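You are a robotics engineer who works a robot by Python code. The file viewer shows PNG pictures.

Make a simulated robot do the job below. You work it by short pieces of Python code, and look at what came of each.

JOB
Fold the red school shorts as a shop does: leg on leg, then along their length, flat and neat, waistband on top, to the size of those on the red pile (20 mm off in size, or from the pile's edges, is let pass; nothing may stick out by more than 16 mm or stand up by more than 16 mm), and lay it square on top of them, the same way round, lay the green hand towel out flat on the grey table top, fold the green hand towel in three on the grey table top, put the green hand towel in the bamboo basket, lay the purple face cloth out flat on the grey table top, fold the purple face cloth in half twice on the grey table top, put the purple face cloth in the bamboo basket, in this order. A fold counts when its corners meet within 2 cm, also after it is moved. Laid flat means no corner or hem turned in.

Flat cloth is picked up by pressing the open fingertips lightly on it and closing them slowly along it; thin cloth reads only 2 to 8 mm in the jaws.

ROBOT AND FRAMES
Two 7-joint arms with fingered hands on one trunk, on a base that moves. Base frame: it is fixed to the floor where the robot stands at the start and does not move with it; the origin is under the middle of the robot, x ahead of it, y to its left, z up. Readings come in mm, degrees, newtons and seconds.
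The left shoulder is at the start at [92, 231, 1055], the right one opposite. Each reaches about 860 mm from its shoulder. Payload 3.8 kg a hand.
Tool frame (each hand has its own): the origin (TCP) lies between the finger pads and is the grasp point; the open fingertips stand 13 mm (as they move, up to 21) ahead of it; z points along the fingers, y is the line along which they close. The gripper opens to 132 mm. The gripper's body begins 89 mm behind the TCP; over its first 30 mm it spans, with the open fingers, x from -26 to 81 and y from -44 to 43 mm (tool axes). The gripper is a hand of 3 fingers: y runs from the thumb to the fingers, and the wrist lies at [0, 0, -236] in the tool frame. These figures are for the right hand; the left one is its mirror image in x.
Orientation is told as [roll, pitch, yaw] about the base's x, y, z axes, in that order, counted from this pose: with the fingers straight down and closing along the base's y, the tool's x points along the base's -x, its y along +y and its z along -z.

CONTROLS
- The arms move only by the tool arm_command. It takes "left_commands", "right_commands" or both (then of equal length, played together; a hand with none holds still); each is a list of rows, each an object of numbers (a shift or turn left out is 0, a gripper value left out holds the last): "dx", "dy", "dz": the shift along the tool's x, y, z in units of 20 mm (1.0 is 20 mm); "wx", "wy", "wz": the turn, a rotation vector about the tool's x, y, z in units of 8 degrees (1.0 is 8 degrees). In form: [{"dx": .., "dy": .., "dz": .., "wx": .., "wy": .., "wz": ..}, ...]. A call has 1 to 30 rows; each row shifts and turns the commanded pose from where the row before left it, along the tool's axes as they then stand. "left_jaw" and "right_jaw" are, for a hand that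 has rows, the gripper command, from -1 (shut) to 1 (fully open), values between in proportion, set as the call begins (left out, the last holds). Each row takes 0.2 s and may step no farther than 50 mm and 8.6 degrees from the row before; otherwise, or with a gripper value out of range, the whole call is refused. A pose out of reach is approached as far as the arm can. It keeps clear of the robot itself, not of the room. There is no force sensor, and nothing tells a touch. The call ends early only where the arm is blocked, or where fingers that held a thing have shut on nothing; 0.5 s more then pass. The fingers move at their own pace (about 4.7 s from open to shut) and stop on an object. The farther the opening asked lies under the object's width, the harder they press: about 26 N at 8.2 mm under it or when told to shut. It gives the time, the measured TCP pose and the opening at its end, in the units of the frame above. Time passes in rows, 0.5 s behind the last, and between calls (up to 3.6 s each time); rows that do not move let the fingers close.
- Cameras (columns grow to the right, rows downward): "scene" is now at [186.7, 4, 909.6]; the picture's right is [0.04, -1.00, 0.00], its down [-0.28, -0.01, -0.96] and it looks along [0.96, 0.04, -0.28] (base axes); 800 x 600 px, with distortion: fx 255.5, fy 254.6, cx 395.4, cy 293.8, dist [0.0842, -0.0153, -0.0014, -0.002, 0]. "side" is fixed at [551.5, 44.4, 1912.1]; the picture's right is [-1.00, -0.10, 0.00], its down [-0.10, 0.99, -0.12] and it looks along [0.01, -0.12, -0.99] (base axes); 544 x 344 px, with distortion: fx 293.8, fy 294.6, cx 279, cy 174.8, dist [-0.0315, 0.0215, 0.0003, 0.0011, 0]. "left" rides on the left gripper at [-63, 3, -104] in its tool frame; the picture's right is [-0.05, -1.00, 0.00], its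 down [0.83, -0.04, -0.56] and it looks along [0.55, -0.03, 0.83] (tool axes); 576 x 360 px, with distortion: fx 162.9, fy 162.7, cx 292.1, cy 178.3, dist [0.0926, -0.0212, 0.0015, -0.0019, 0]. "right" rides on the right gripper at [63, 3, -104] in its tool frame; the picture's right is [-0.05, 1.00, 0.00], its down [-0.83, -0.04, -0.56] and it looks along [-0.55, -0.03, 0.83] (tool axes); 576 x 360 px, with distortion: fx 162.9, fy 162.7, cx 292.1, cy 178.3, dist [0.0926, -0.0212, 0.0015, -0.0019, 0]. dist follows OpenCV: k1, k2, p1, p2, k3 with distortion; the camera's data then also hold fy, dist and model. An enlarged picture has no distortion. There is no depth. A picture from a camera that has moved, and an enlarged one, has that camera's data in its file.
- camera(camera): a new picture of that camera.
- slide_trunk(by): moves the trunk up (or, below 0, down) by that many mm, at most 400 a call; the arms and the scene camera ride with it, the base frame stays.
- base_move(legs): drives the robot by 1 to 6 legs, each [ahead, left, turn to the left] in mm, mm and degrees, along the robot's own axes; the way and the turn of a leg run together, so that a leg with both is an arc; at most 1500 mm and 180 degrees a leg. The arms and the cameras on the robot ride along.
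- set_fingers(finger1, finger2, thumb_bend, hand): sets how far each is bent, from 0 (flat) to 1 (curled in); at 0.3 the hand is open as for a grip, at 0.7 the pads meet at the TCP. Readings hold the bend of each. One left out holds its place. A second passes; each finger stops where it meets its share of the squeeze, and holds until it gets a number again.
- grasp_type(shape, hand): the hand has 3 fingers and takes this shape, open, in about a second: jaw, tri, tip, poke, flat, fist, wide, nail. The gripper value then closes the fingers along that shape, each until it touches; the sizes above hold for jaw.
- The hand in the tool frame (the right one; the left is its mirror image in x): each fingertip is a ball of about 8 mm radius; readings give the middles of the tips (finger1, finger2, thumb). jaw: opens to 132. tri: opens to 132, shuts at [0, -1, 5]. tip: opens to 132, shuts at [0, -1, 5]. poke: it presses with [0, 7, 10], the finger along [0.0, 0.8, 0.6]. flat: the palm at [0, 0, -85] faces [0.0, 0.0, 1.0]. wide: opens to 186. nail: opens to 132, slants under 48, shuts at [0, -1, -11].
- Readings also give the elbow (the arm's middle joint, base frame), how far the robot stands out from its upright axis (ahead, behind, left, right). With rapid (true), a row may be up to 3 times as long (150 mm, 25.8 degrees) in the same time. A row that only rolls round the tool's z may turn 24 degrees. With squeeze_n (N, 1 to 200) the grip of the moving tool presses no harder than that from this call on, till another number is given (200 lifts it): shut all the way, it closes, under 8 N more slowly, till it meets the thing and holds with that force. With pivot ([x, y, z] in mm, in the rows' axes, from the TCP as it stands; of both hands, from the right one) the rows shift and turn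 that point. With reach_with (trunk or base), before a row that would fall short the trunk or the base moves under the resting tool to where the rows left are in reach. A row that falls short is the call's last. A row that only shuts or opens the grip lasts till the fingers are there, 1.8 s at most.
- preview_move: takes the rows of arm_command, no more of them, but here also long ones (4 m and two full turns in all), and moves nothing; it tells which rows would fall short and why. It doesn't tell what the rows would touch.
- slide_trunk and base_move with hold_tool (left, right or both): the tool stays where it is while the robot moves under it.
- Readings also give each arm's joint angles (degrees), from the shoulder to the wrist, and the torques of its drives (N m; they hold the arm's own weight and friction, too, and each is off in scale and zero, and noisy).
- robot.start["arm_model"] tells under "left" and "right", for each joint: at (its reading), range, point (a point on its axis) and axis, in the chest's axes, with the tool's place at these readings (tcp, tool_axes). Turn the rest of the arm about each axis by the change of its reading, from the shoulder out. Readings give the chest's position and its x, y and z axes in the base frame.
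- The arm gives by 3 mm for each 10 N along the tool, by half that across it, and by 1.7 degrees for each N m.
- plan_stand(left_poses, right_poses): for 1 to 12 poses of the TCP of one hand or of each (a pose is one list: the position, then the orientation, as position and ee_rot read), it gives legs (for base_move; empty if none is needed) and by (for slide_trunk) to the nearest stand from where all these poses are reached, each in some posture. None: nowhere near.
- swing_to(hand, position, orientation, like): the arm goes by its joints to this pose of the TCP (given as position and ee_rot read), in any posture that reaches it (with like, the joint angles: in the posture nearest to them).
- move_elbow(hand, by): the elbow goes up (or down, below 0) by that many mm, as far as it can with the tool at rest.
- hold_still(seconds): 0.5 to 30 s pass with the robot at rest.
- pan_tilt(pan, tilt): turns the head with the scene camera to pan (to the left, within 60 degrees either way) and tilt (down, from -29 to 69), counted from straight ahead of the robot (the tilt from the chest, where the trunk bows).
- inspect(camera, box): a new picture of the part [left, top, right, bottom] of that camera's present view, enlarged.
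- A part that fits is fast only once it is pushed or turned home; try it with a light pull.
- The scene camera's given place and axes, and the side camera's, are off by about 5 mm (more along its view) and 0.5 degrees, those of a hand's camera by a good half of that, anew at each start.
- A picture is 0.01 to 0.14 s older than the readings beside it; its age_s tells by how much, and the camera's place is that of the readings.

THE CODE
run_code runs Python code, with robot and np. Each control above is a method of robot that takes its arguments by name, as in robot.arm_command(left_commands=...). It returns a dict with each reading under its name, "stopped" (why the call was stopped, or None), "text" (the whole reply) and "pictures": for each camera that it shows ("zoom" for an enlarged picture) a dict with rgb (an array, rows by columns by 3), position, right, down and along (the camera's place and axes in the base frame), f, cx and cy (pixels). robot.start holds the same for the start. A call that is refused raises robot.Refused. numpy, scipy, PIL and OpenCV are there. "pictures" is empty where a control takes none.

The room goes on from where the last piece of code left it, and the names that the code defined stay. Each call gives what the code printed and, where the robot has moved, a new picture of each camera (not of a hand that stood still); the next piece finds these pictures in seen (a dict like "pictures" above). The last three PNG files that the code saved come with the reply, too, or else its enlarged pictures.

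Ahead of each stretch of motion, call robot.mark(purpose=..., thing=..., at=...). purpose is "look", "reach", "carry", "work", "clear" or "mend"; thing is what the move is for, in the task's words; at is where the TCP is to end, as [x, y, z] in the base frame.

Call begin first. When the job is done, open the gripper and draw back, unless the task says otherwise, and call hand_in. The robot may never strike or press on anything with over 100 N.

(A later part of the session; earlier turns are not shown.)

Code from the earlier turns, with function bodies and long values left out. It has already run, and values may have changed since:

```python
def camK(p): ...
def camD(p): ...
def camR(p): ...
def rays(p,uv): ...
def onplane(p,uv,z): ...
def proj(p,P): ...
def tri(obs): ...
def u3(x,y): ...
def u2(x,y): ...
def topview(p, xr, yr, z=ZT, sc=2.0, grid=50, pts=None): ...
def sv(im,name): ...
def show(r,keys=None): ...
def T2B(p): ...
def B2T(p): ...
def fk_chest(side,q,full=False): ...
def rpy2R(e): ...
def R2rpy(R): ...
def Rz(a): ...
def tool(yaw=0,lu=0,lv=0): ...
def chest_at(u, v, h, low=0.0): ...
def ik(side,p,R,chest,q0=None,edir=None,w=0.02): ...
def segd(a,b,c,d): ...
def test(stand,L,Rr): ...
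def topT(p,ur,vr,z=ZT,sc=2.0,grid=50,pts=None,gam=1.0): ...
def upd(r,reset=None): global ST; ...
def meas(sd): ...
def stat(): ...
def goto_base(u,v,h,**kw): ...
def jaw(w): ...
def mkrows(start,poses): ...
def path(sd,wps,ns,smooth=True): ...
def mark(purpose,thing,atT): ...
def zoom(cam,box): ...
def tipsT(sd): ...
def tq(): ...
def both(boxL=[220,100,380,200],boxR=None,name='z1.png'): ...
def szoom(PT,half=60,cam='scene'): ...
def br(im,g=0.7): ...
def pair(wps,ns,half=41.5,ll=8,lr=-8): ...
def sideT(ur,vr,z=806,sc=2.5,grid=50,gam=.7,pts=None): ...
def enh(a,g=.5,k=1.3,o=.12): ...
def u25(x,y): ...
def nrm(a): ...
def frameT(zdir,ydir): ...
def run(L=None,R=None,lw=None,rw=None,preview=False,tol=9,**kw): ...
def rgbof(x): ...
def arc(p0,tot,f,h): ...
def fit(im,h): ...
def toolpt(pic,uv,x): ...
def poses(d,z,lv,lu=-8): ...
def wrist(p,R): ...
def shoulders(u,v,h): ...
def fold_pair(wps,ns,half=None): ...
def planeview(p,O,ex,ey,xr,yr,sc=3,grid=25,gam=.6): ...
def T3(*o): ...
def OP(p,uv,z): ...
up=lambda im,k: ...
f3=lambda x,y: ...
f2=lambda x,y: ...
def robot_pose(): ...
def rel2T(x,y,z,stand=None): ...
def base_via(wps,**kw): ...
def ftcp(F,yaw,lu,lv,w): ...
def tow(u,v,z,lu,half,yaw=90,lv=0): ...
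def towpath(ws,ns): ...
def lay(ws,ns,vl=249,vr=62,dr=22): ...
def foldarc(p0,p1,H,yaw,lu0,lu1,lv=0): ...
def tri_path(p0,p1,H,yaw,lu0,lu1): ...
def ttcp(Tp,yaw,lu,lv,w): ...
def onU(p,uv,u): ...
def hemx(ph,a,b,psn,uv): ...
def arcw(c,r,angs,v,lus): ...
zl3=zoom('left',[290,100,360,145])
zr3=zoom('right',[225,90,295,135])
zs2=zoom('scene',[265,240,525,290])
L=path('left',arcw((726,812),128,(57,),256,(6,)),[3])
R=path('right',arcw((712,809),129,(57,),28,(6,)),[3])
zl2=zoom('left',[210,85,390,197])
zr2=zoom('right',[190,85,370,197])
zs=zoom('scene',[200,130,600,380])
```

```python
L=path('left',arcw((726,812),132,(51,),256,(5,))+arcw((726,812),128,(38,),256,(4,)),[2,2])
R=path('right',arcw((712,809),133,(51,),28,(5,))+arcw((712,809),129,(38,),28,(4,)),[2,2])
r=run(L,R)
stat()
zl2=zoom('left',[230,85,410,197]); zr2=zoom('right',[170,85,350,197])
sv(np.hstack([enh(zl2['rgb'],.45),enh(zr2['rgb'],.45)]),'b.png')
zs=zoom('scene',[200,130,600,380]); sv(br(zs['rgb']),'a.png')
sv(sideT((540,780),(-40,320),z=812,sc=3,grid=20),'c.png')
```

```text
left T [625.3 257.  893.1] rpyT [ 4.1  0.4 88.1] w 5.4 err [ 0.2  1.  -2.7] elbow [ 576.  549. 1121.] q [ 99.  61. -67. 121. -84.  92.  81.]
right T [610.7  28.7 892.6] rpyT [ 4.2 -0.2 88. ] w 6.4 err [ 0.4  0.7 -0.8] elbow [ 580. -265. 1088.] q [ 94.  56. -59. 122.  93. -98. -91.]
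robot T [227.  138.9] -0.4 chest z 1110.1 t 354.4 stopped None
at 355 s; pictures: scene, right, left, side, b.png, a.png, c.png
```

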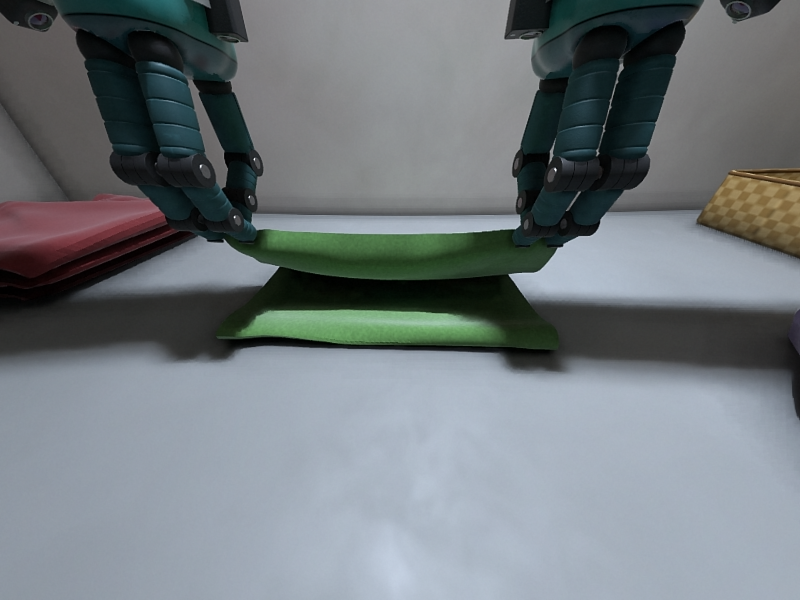

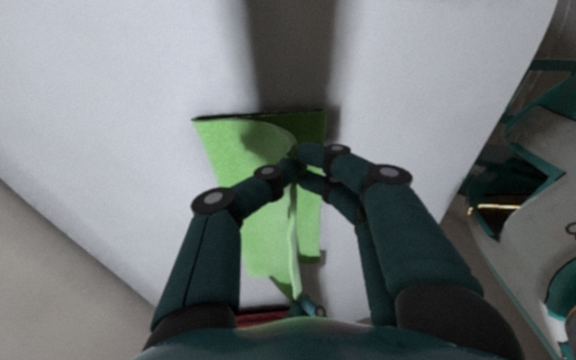

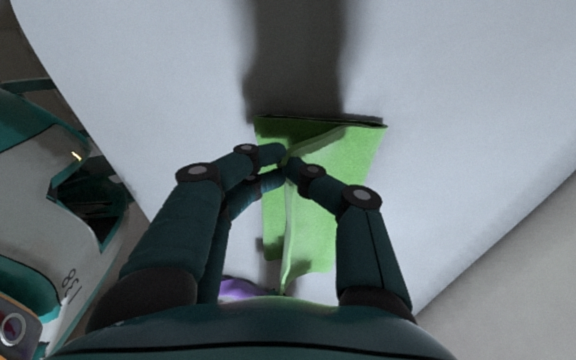

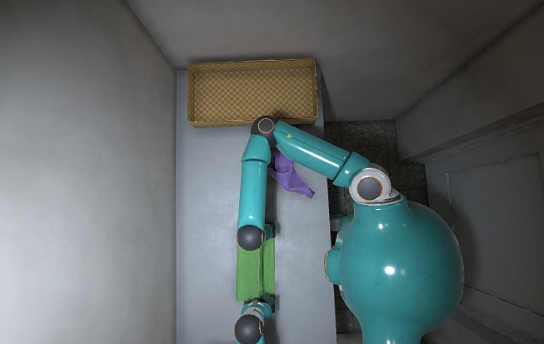

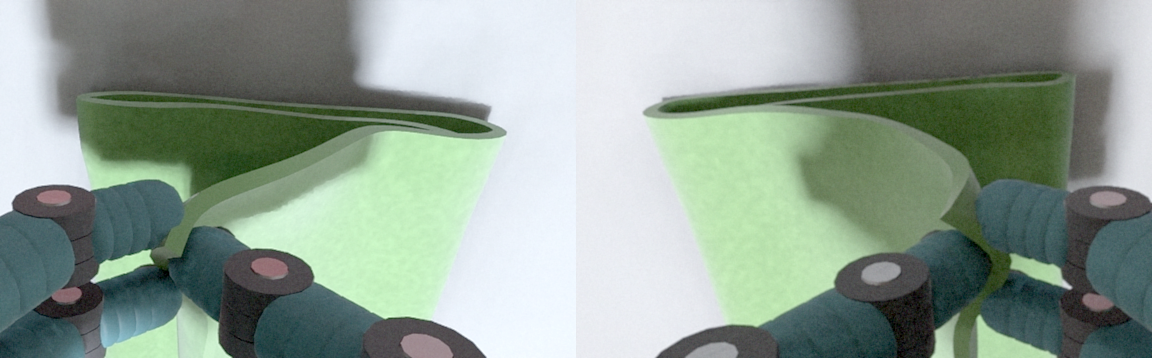

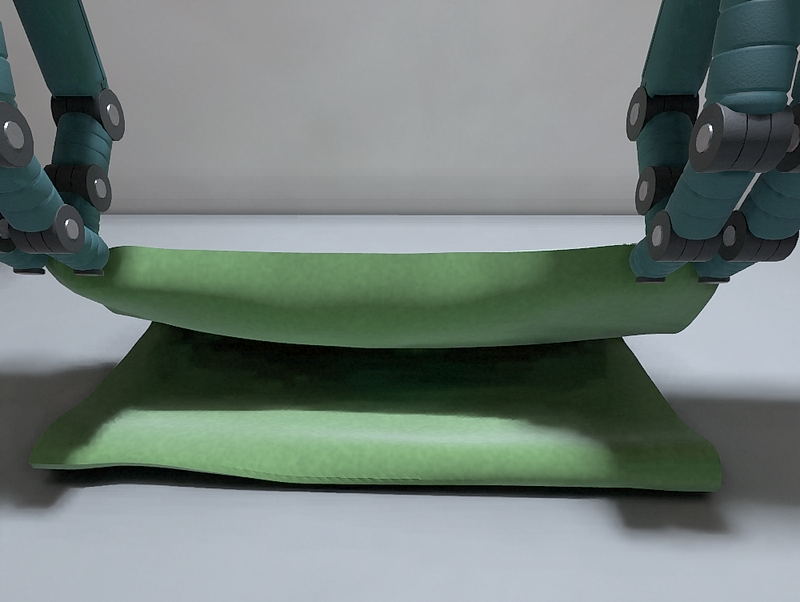

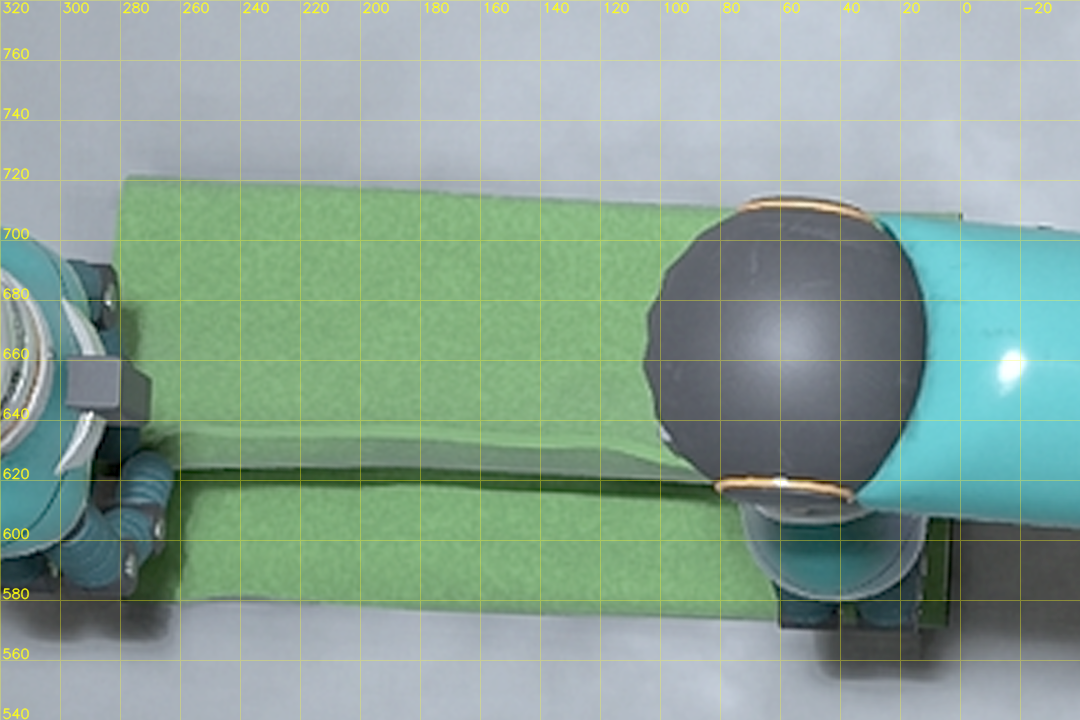

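```python
a=planeview(zl2,(0,274,0),(1,0,0),(0,0,1),(570,740),(795,905),sc=4,grid=10)
b=planeview(zr2,(0,5,0),(1,0,0),(0,0,1),(560,730),(795,905),sc=4,grid=10)
sv(np.hstack([a,b]),'b.png')
print(T3((zl2,(78,98)),(zs,(31,462))))
```

```text
(array([577., 276., 814.]), [1.1, 1.1])
at 355 s; pictures: b.png
```

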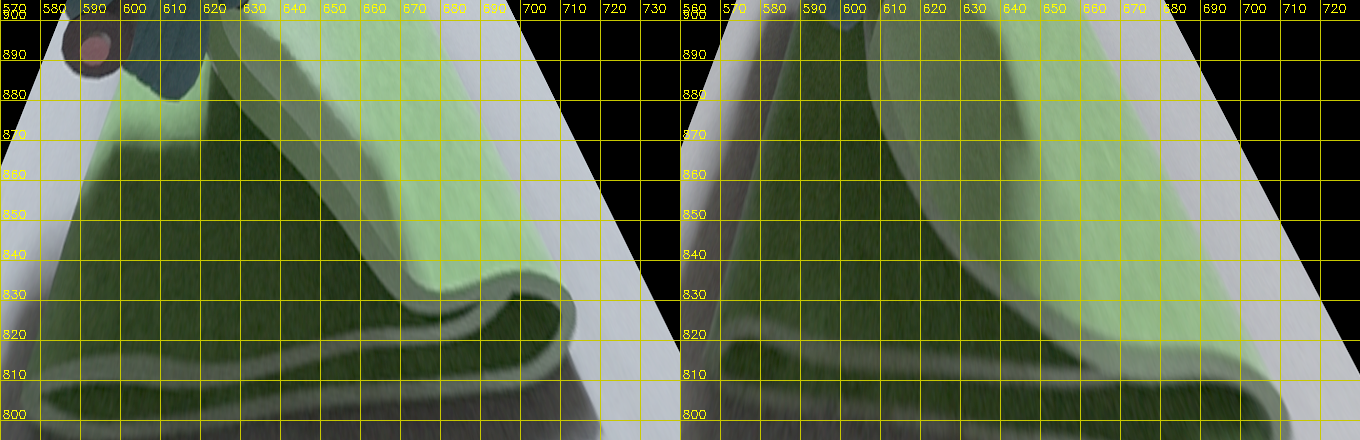

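```python
L=path('left',[((612,256,864),tool(88,2,0)),((607,256,839),tool(88,0,0))],[2,2])
R=path('right',[((598,28,862),tool(88,2,0)),((594,28,839),tool(88,0,0))],[2,2])
r=run(L,R)
stat()
zl2=zoom('left',[240,95,470,215]); zr2=zoom('right',[110,95,340,215])
sv(np.vstack([enh(zl2['rgb'],.45),enh(zr2['rgb'],.45)]),'b.png')
zs=zoom('scene',[200,180,600,380]); sv(br(zs['rgb']),'a.png')
sv(sideT((540,780),(-40,320),z=812,sc=3,grid=20),'c.png')
```

```text
left T [606.6 256.2 836. ] rpyT [ 0.1  0.2 88.2] w 5.4 err [-0.4  0.2 -3. ] elbow [ 572.  554. 1090.] q [ 93.  60. -71. 128. -97.  87.  87.]
right T [594.6  28.6 838.4] rpyT [ 0.3 -0.3 87.9] w 3.8 err [ 0.6  0.6 -0.6] elbow [ 572. -270. 1058.] q [ 88.  55. -64. 128.  82. -94. -87.]
robot T [227.  138.9] -0.4 chest z 1110.1 t 356.0 stopped None
at 356 s; pictures: scene, right, left, side, b.png, a.png, c.png
```

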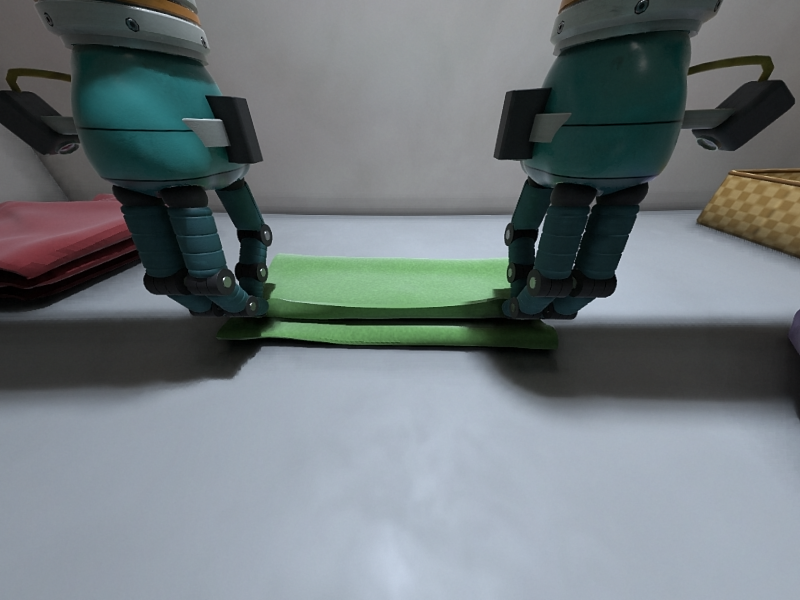

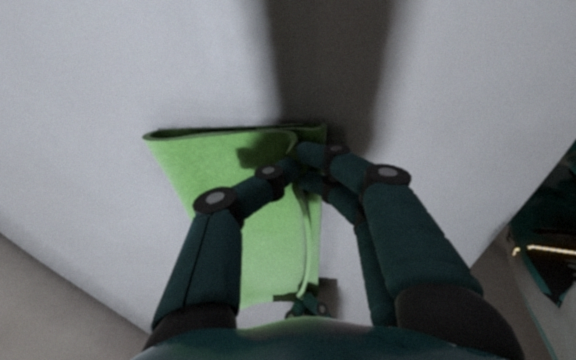

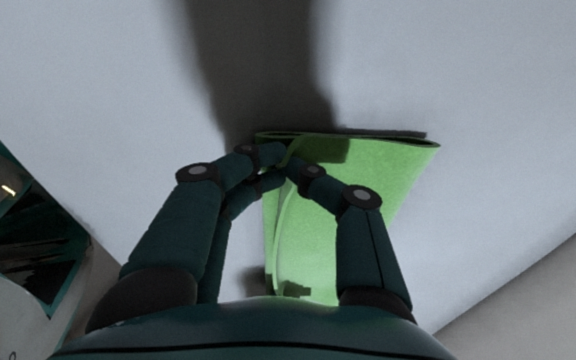

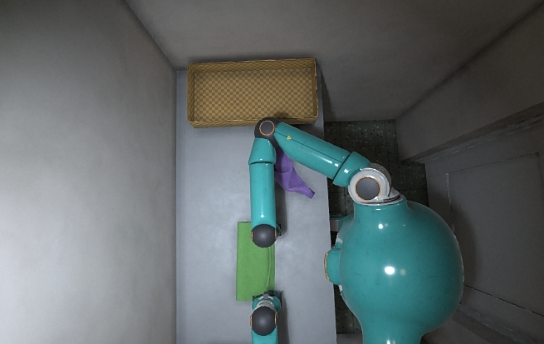

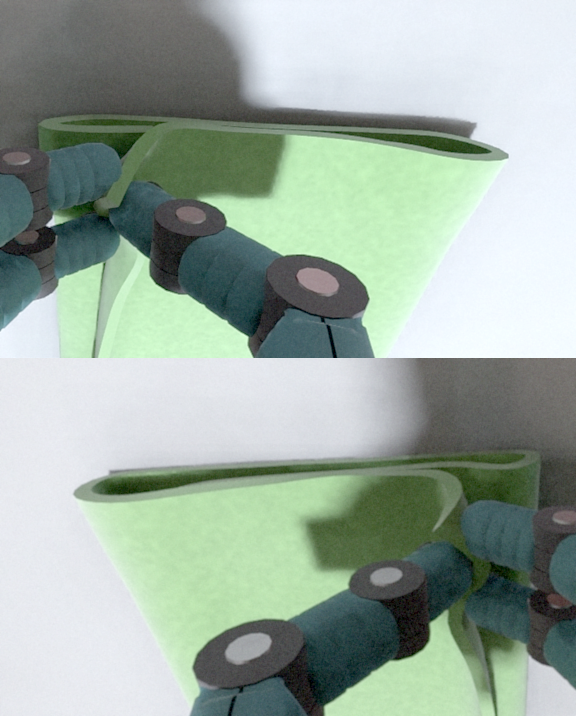

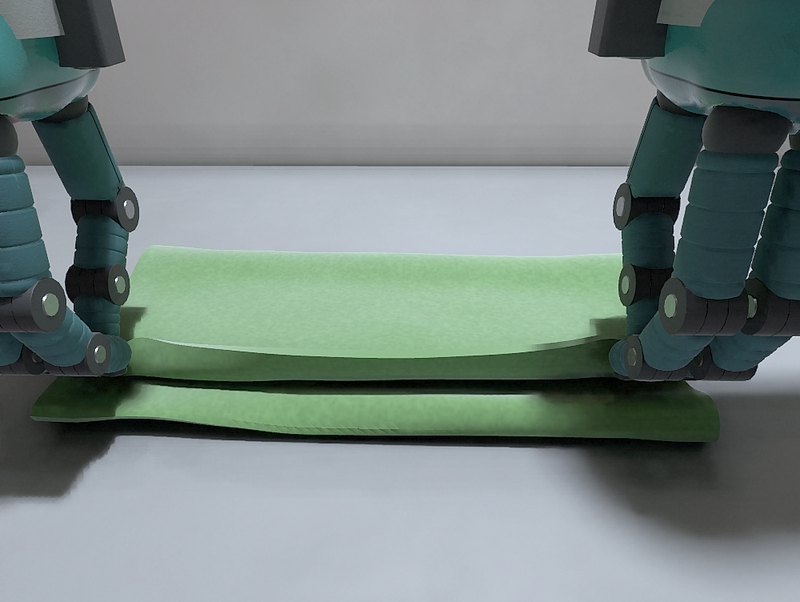

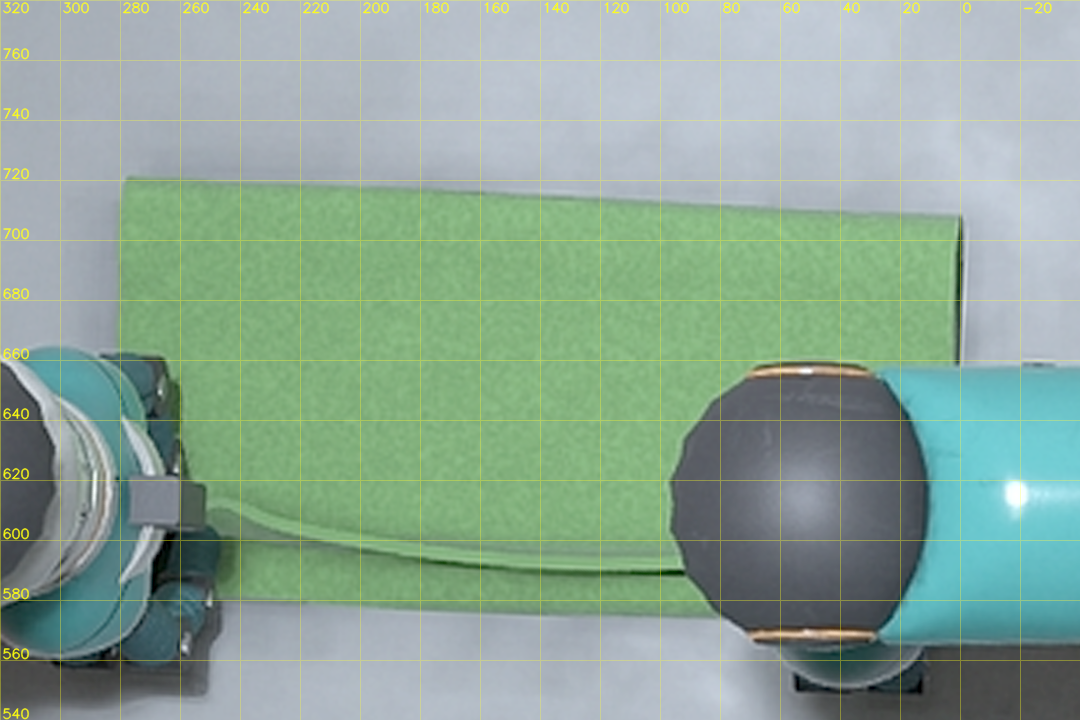

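```python
mark('clear','green hand towel',(592,28,866))
L=path('left',[ttcp((617,255.5,838),88,3,0,20),ttcp((618,255.5,846),88,7,0,38),ttcp((622,255.5,866),88,8,0,46)],[3,3,3])
R=path('right',[ttcp((604,27.5,838),88,3,0,20),ttcp((606,27.5,846),88,7,0,38),ttcp((611,27.5,864),88,8,0,46)],[3,3,3])
r=run(L,R,lw=46,rw=46)
stat()
zl2=zoom('left',[250,95,470,205]); zr2=zoom('right',[110,95,330,205])
sv(np.vstack([enh(zl2['rgb'],.45),enh(zr2['rgb'],.45)]),'b.png')
zs=zoom('scene',[200,180,600,380]); sv(br(zs['rgb']),'a.png')
sv(sideT((540,780),(-40,320),z=812,sc=3,grid=20),'c.png')
```

```text
left T [591.  257.9 871.9] rpyT [ 8.1  0.5 88.1] w 45.8 err [ 0.2  1.2 -2.5] elbow [ 574.  554. 1109.] q [ 97.  61. -68. 125. -83.  90.  84.]
right T [580.5  29.2 871.8] rpyT [ 8.2  0.  88. ] w 47.0 err [ 0.6  0.6 -0.6] elbow [ 576. -267. 1071.] q [ 90.  55. -60. 125.  94. -97. -88.]
robot T [227.  138.9] -0.4 chest z 1109.2 t 358.4 stopped None
at 358 s; pictures: scene, right, left, side, b.png, a.png, c.png
```

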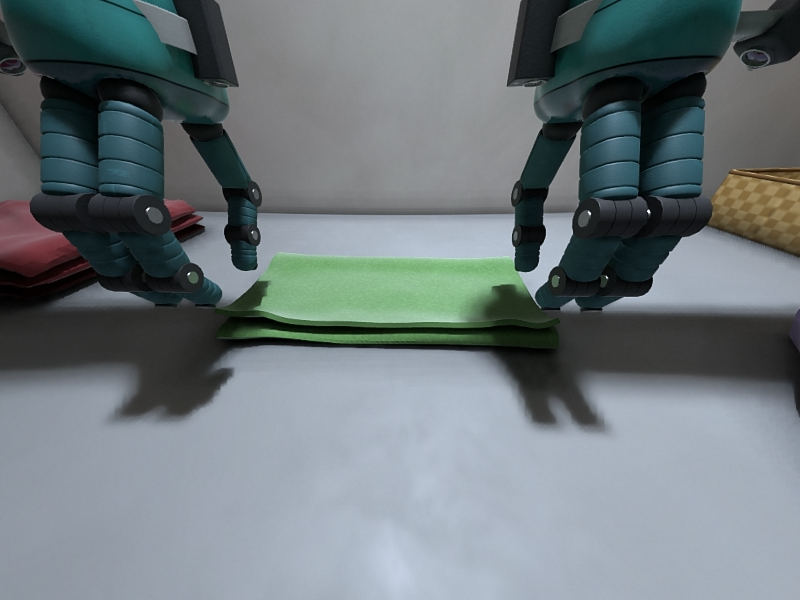

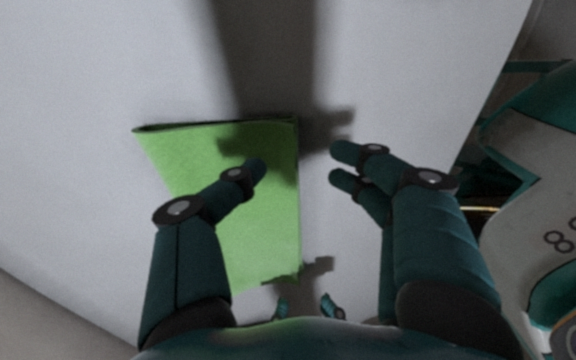

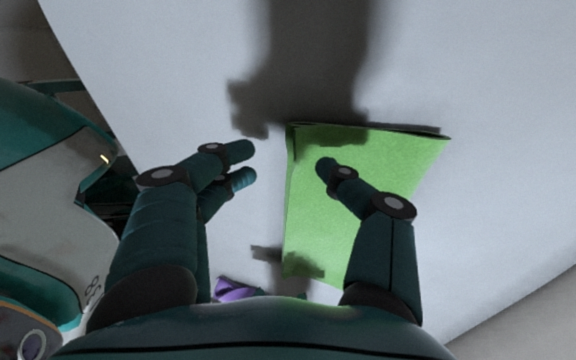

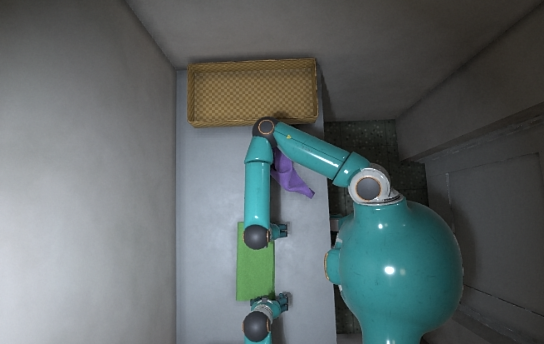

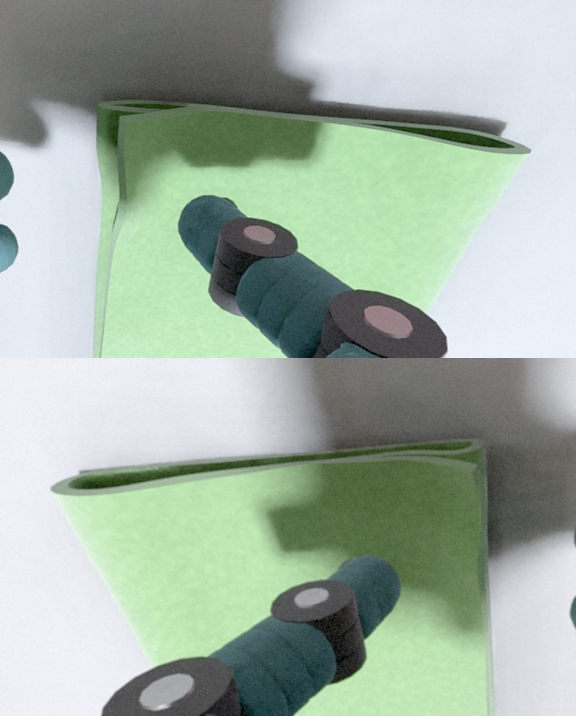

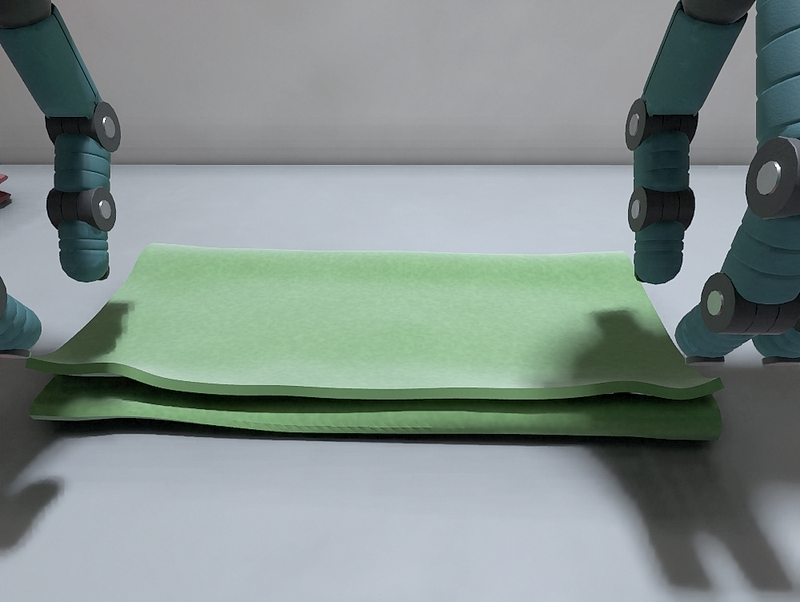

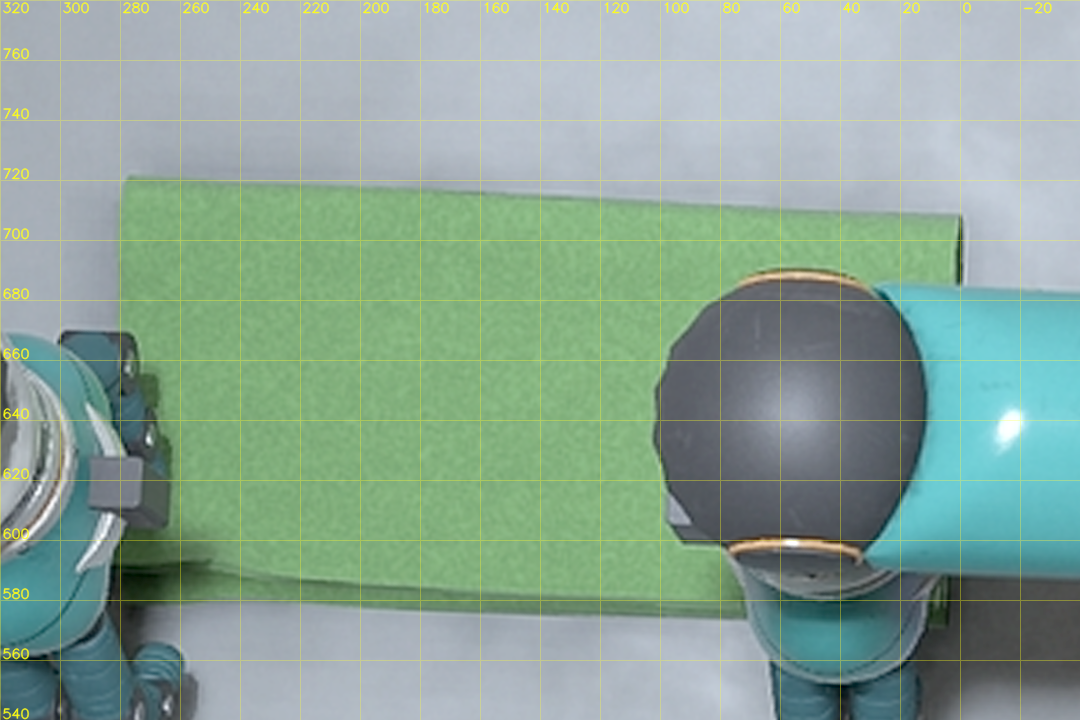

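```python
zl3=zoom('left',[385,115,457,160]); zr3=zoom('right',[126,108,198,153])
sv(np.hstack([enh(zl3['rgb'],.4),enh(zr3['rgb'],.4)]),'b.png')
print('L top corner',T3((zl2,(119,116)),(zs,(26,364))))
print('R top corner',T3((zr2,(476,466-358)),(zs,(722,385))))
print('L nose',T3((zl2,(97,105)),(zs,(30,415))),'R nose',T3((zr2,(486,445-358)),(zs,(721,425))))
print('L fold',T3((zl2,(531,151)),(zs,(148,246))))
```

```text
L top corner (array([586., 278., 829.]), [0.4, 0.4])
R top corner (array([571.,   9., 829.]), [1.1, 1.1])
L nose (array([576., 276., 812.]), [0.8, 0.8]) R nose (array([565.,   7., 814.]), [1.4, 1.4])
L fold (array([712., 275., 824.]), [3.6, 3.6])
at 358 s; pictures: b.png
```

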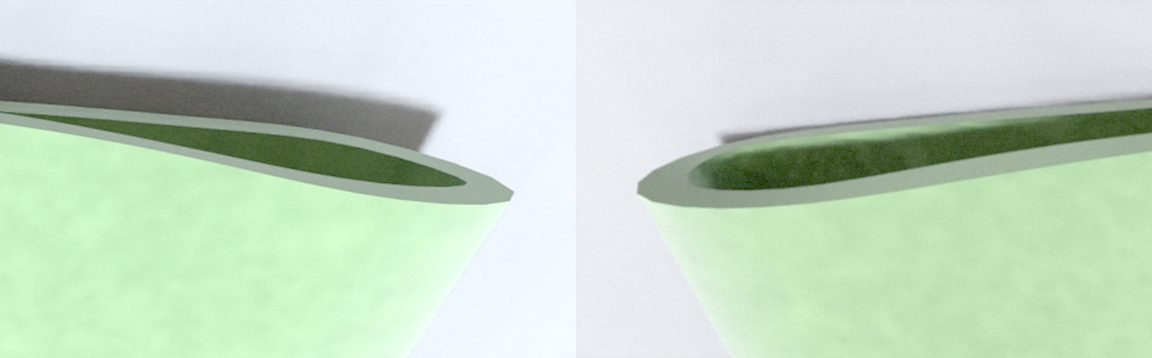

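```python
mark('look','green hand towel',(630,-28,850))
L=path('left',[((612,295,866),tool(88,5,0)),((640,314,850),tool(88,2,0))],[3,3])
R=path('right',[((602,-10,866),tool(88,5,0)),((628,-28,850),tool(88,2,0))],[3,3])
r=run(L,R,lw=16,rw=16)
stat()
zl2=zoom('left',[190,150,420,260]); zr2=zoom('right',[165,150,395,260])
sv(np.vstack([up(enh(zl2['rgb'],.45),2),up(enh(zr2['rgb'],.45),2)]),'b.png')
```

```text
left T [639.9 315.4 847. ] rpyT [ 2.2  0.  88.1] w 16.3 err [-0.1  1.4 -3. ] elbow [ 542.  593. 1108.] q [ 92.  69. -69. 122. -91.  86.  72.]
right T [628.4 -28.  848.7] rpyT [ 2.1  0.  88. ] w 15.7 err [ 0.4 -0.  -1.3] elbow [ 544. -312. 1077.] q [  86.   64.  -60.  124.   86.  -92. -100.]
robot T [227.  138.9] -0.4 chest z 1110.0 t 360.1 stopped None
at 360 s; pictures: scene, right, left, side, b.png
```

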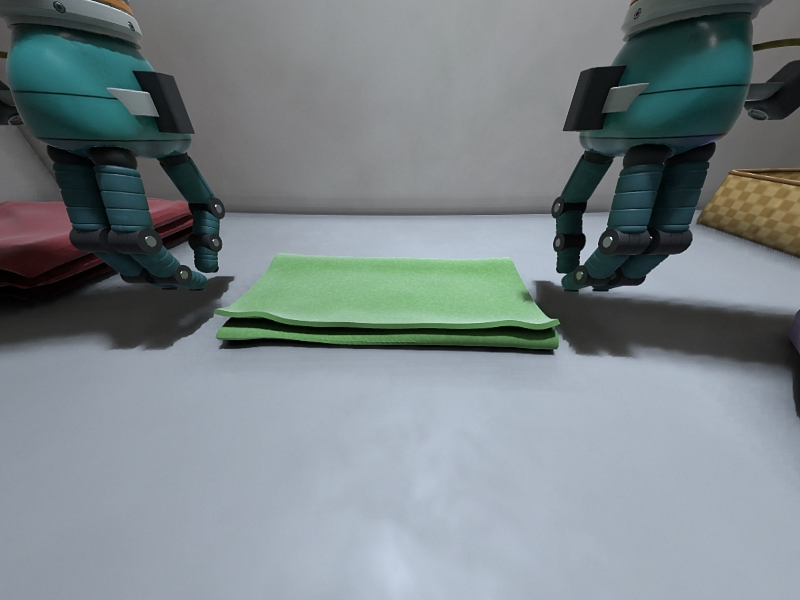

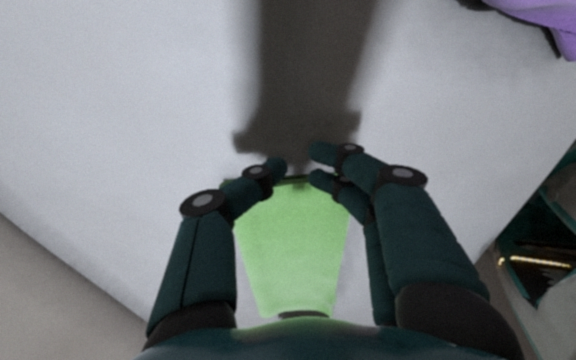

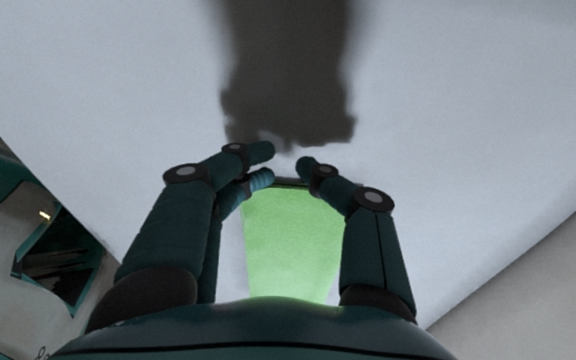

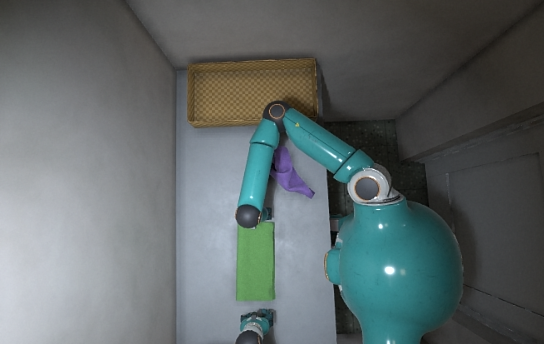

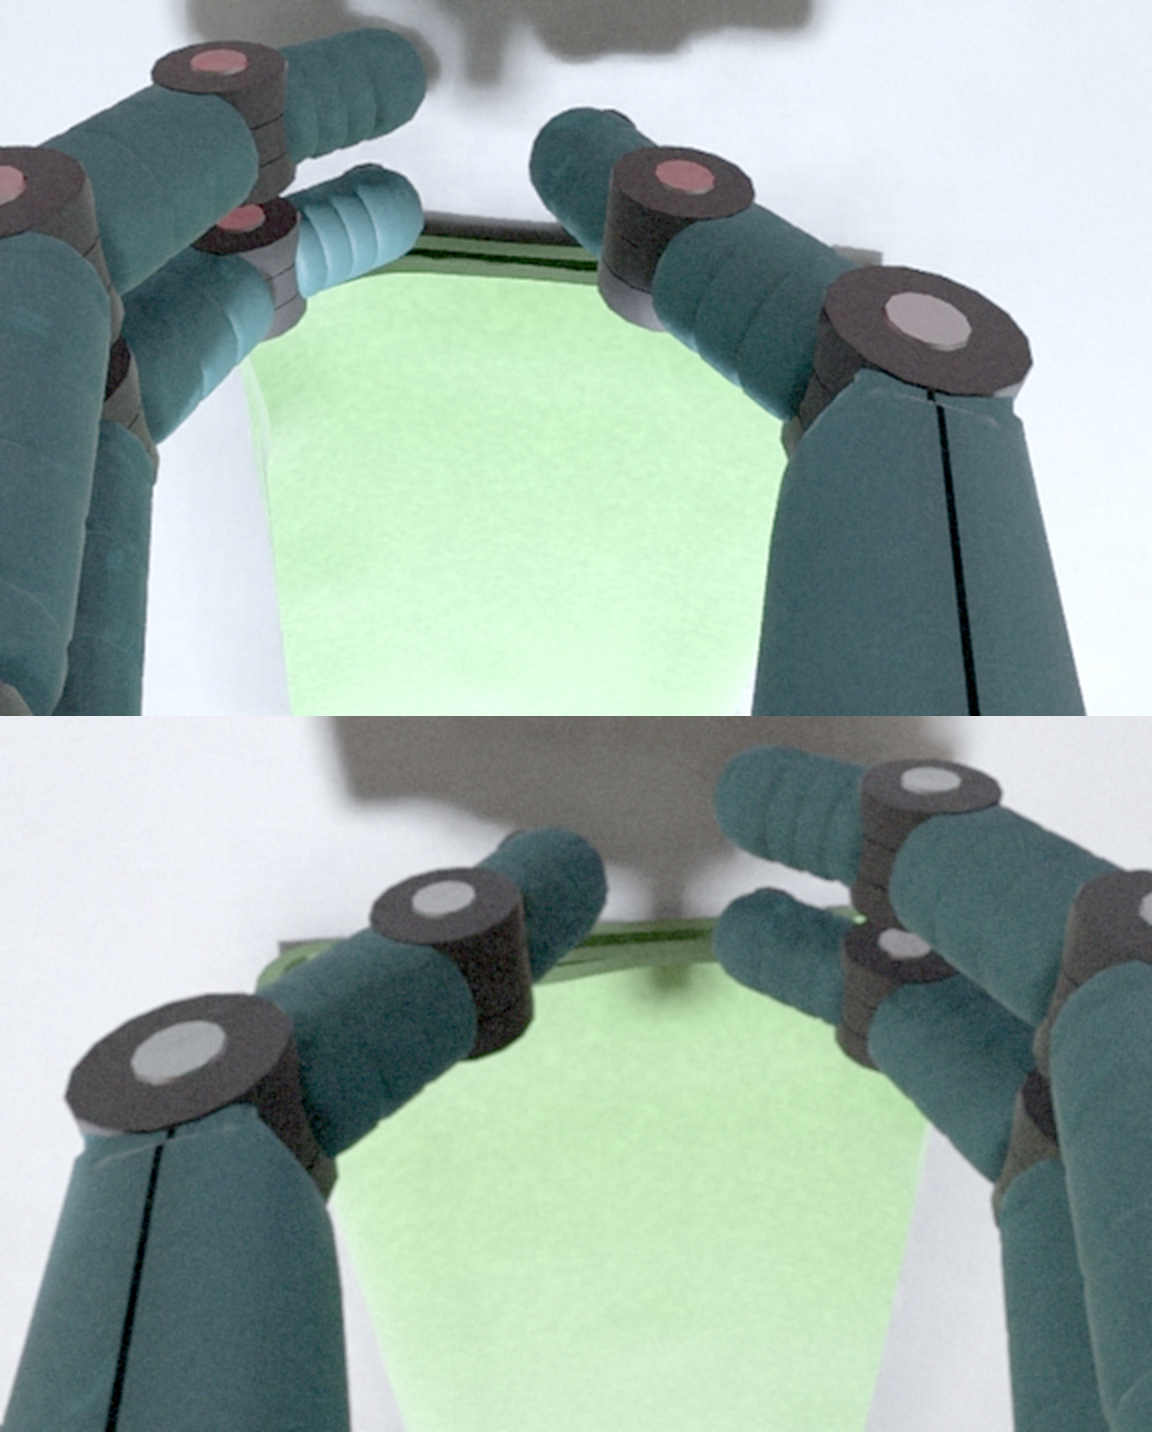

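```python
L=path('left',[((610,298,853),tool(88,2,0))],[2])
R=path('right',[((598,-13,853),tool(88,2,0))],[2])
r=run(L,R)
zl2=zoom('left',[330,140,430,202]); zr2=zoom('right',[150,135,250,197])
sv(np.hstack([enh(zl2['rgb'],.45),enh(zr2['rgb'],.45)]),'b.png')
a=planeview(zoom('left',[240,120,440,245]),(0,277,0),(1,0,0),(0,0,1),(560,750),(785,845),sc=6,grid=10,gam=.5)
b=planeview(zoom('right',[140,120,340,245]),(0,6,0),(1,0,0),(0,0,1),(560,750),(785,845),sc=6,grid=10,gam=.5)
sv(np.vstack([a,b]),'a.png')
```

```text
at 361 s; pictures: scene, right, left, side, b.png, a.png
```

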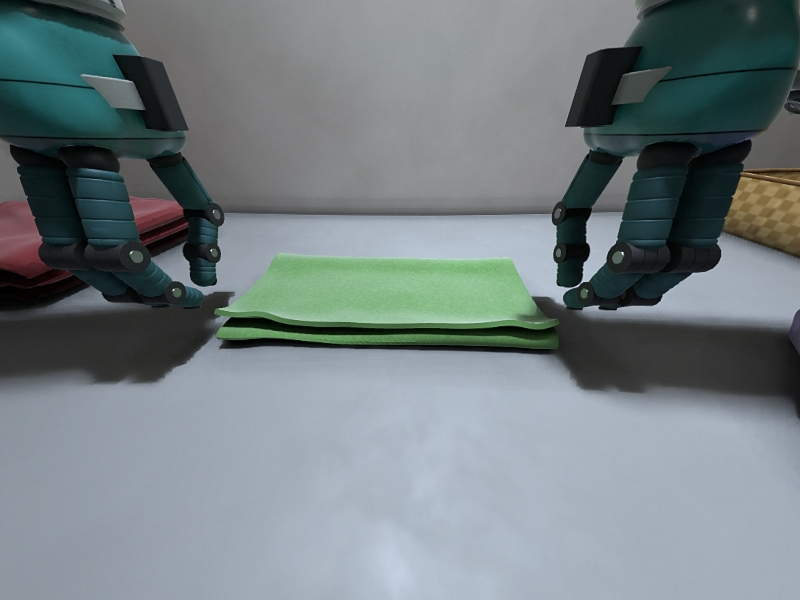

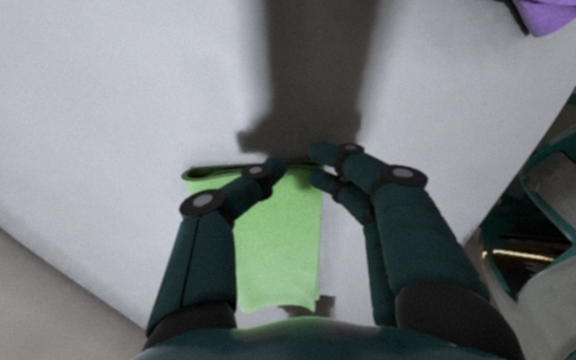

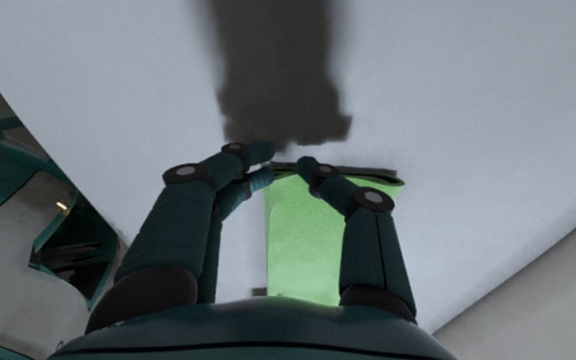

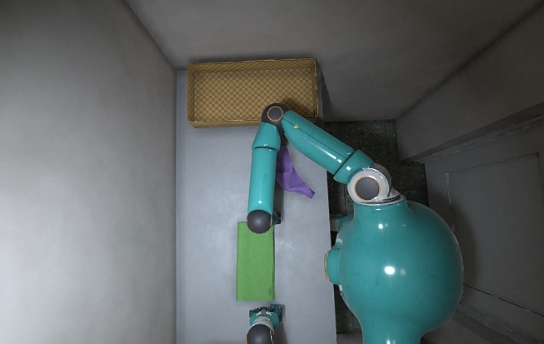

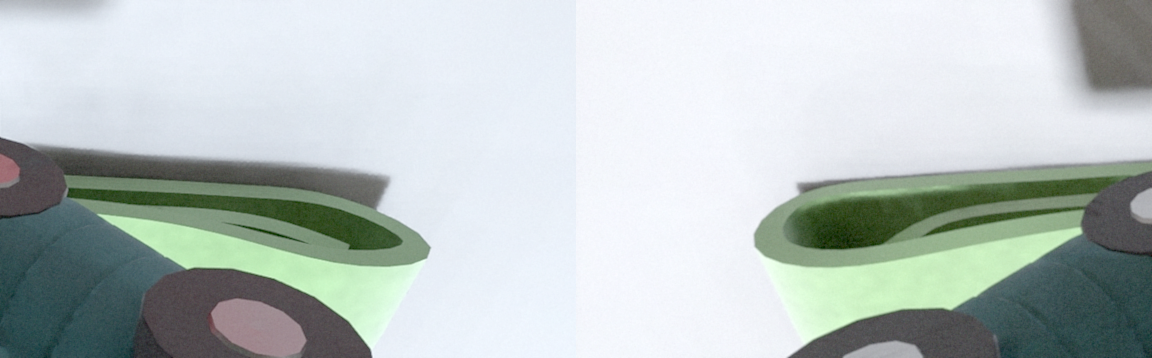

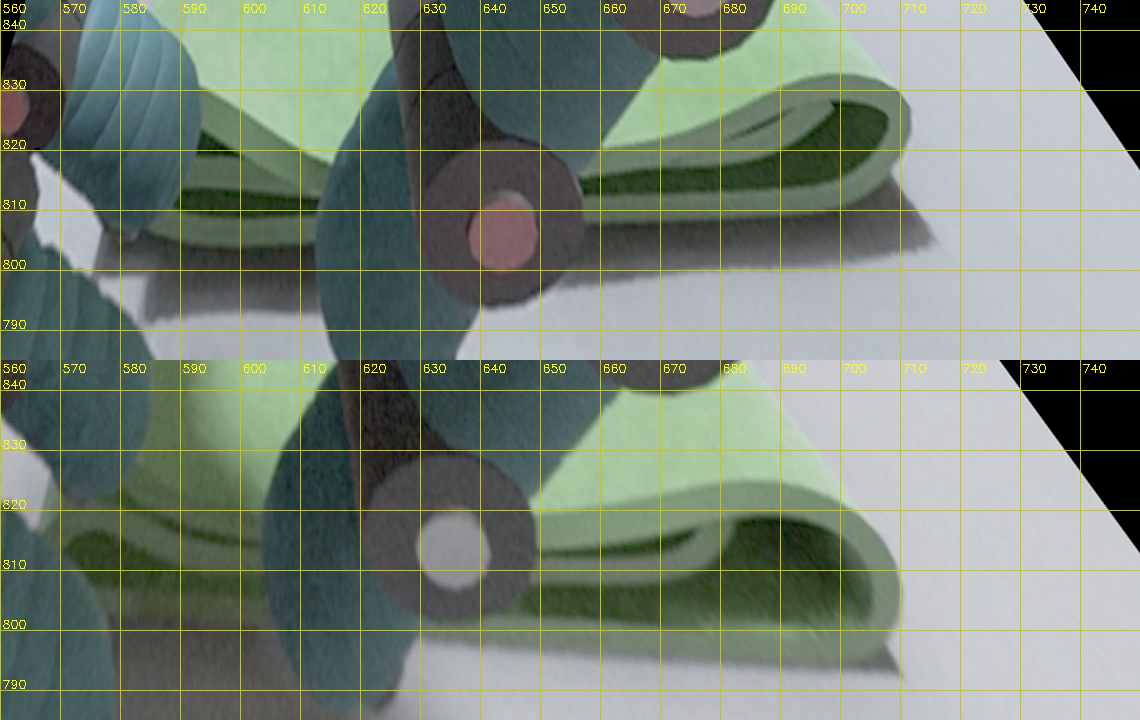

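```python
mark('work','green hand towel',(668,20,829))
F=np.array([639,20,823.6])
R=path('right',[((632,8,856),tool(88,1,0)),((655,20,846),tool(88,0,0)),ftcp(F,88,0,0,16)],[2,2,3])
r=run(None,R)
stat(); print(tipsT('right').round(1))
zr2=zoom('right',[170,110,370,235]); sv(up(enh(zr2['rgb'],.45),2),'b.png')
```

```text
left T [610.1 299.5 850.1] rpyT [ 2.1  0.  88. ] w 16.2 err [ 0.1  1.5 -2.9] elbow [ 545.  589. 1106.] q [ 92.  68. -68. 128. -92.  87.  79.]
right T [655.4  20.7 827.8] rpyT [ 0.3  0.  88. ] w 15.5 err [ 0.4  1.3 -0.8] elbow [ 574. -267. 1056.] q [ 88.  54. -64. 116.  81. -92. -98.]
robot T [227.  138.9] -0.4 chest z 1110.0 t 362.7 stopped None
[[638.4   9.6 822.4]
 [640.3  32.6 823. ]
 [672.7  19.7 823.5]]
at 363 s; pictures: scene, right, side, b.png
```

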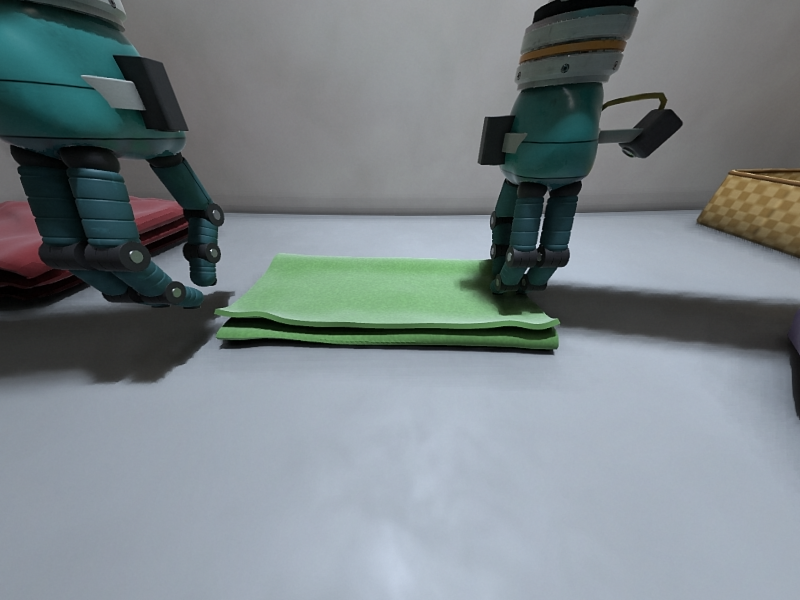

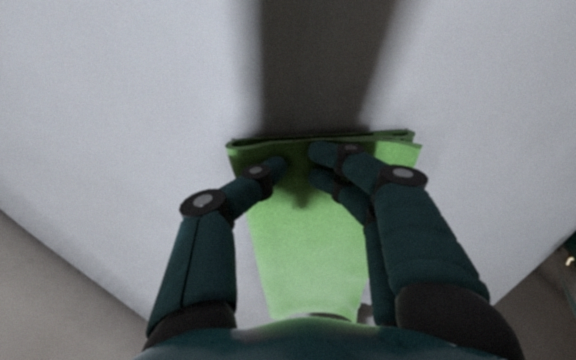

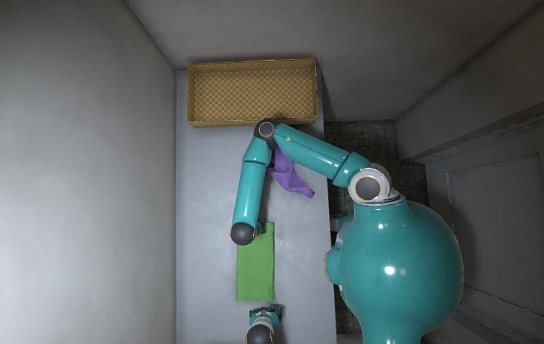

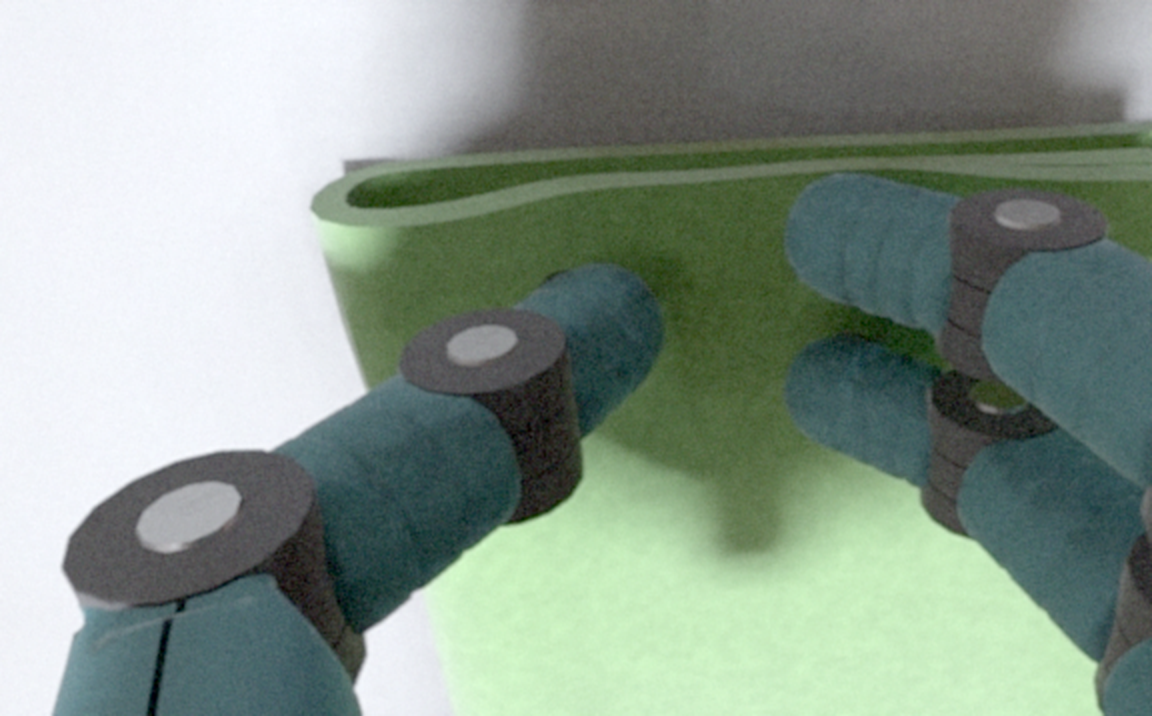

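```python
R=path('right',[ftcp(F,88,0,0,36),ftcp(F,88,0,0,36),((660,16,852),tool(88,0,0)),((606,-15,856),tool(88,2,0))],[4,2,2,3],smooth=False)
r=run(None,R,rw=36)
stat()
zr2=zoom('right',[150,135,250,197])
b=planeview(zoom('right',[140,120,340,245]),(0,6,0),(1,0,0),(0,0,1),(560,750),(785,845),sc=6,grid=10,gam=.5)
sv(enh(zr2['rgb'],.45),'b.png'); sv(b,'a.png')
```

```text
left T [610.  299.5 850. ] rpyT [ 2.1  0.  88. ] w 16.2 err [ 0.   1.5 -3. ] elbow [ 545.  589. 1106.] q [ 92.  68. -68. 128. -92.  87.  79.]
right T [605.8 -14.9 855.1] rpyT [ 2.1  0.  88. ] w 35.5 err [-0.2  0.1 -0.9] elbow [ 549. -306. 1074.] q [ 86.  63. -60. 128.  87. -94. -95.]
robot T [227.  138.8] -0.4 chest z 1110.0 t 365.3 stopped None
at 365 s; pictures: scene, right, side, b.png, a.png
```

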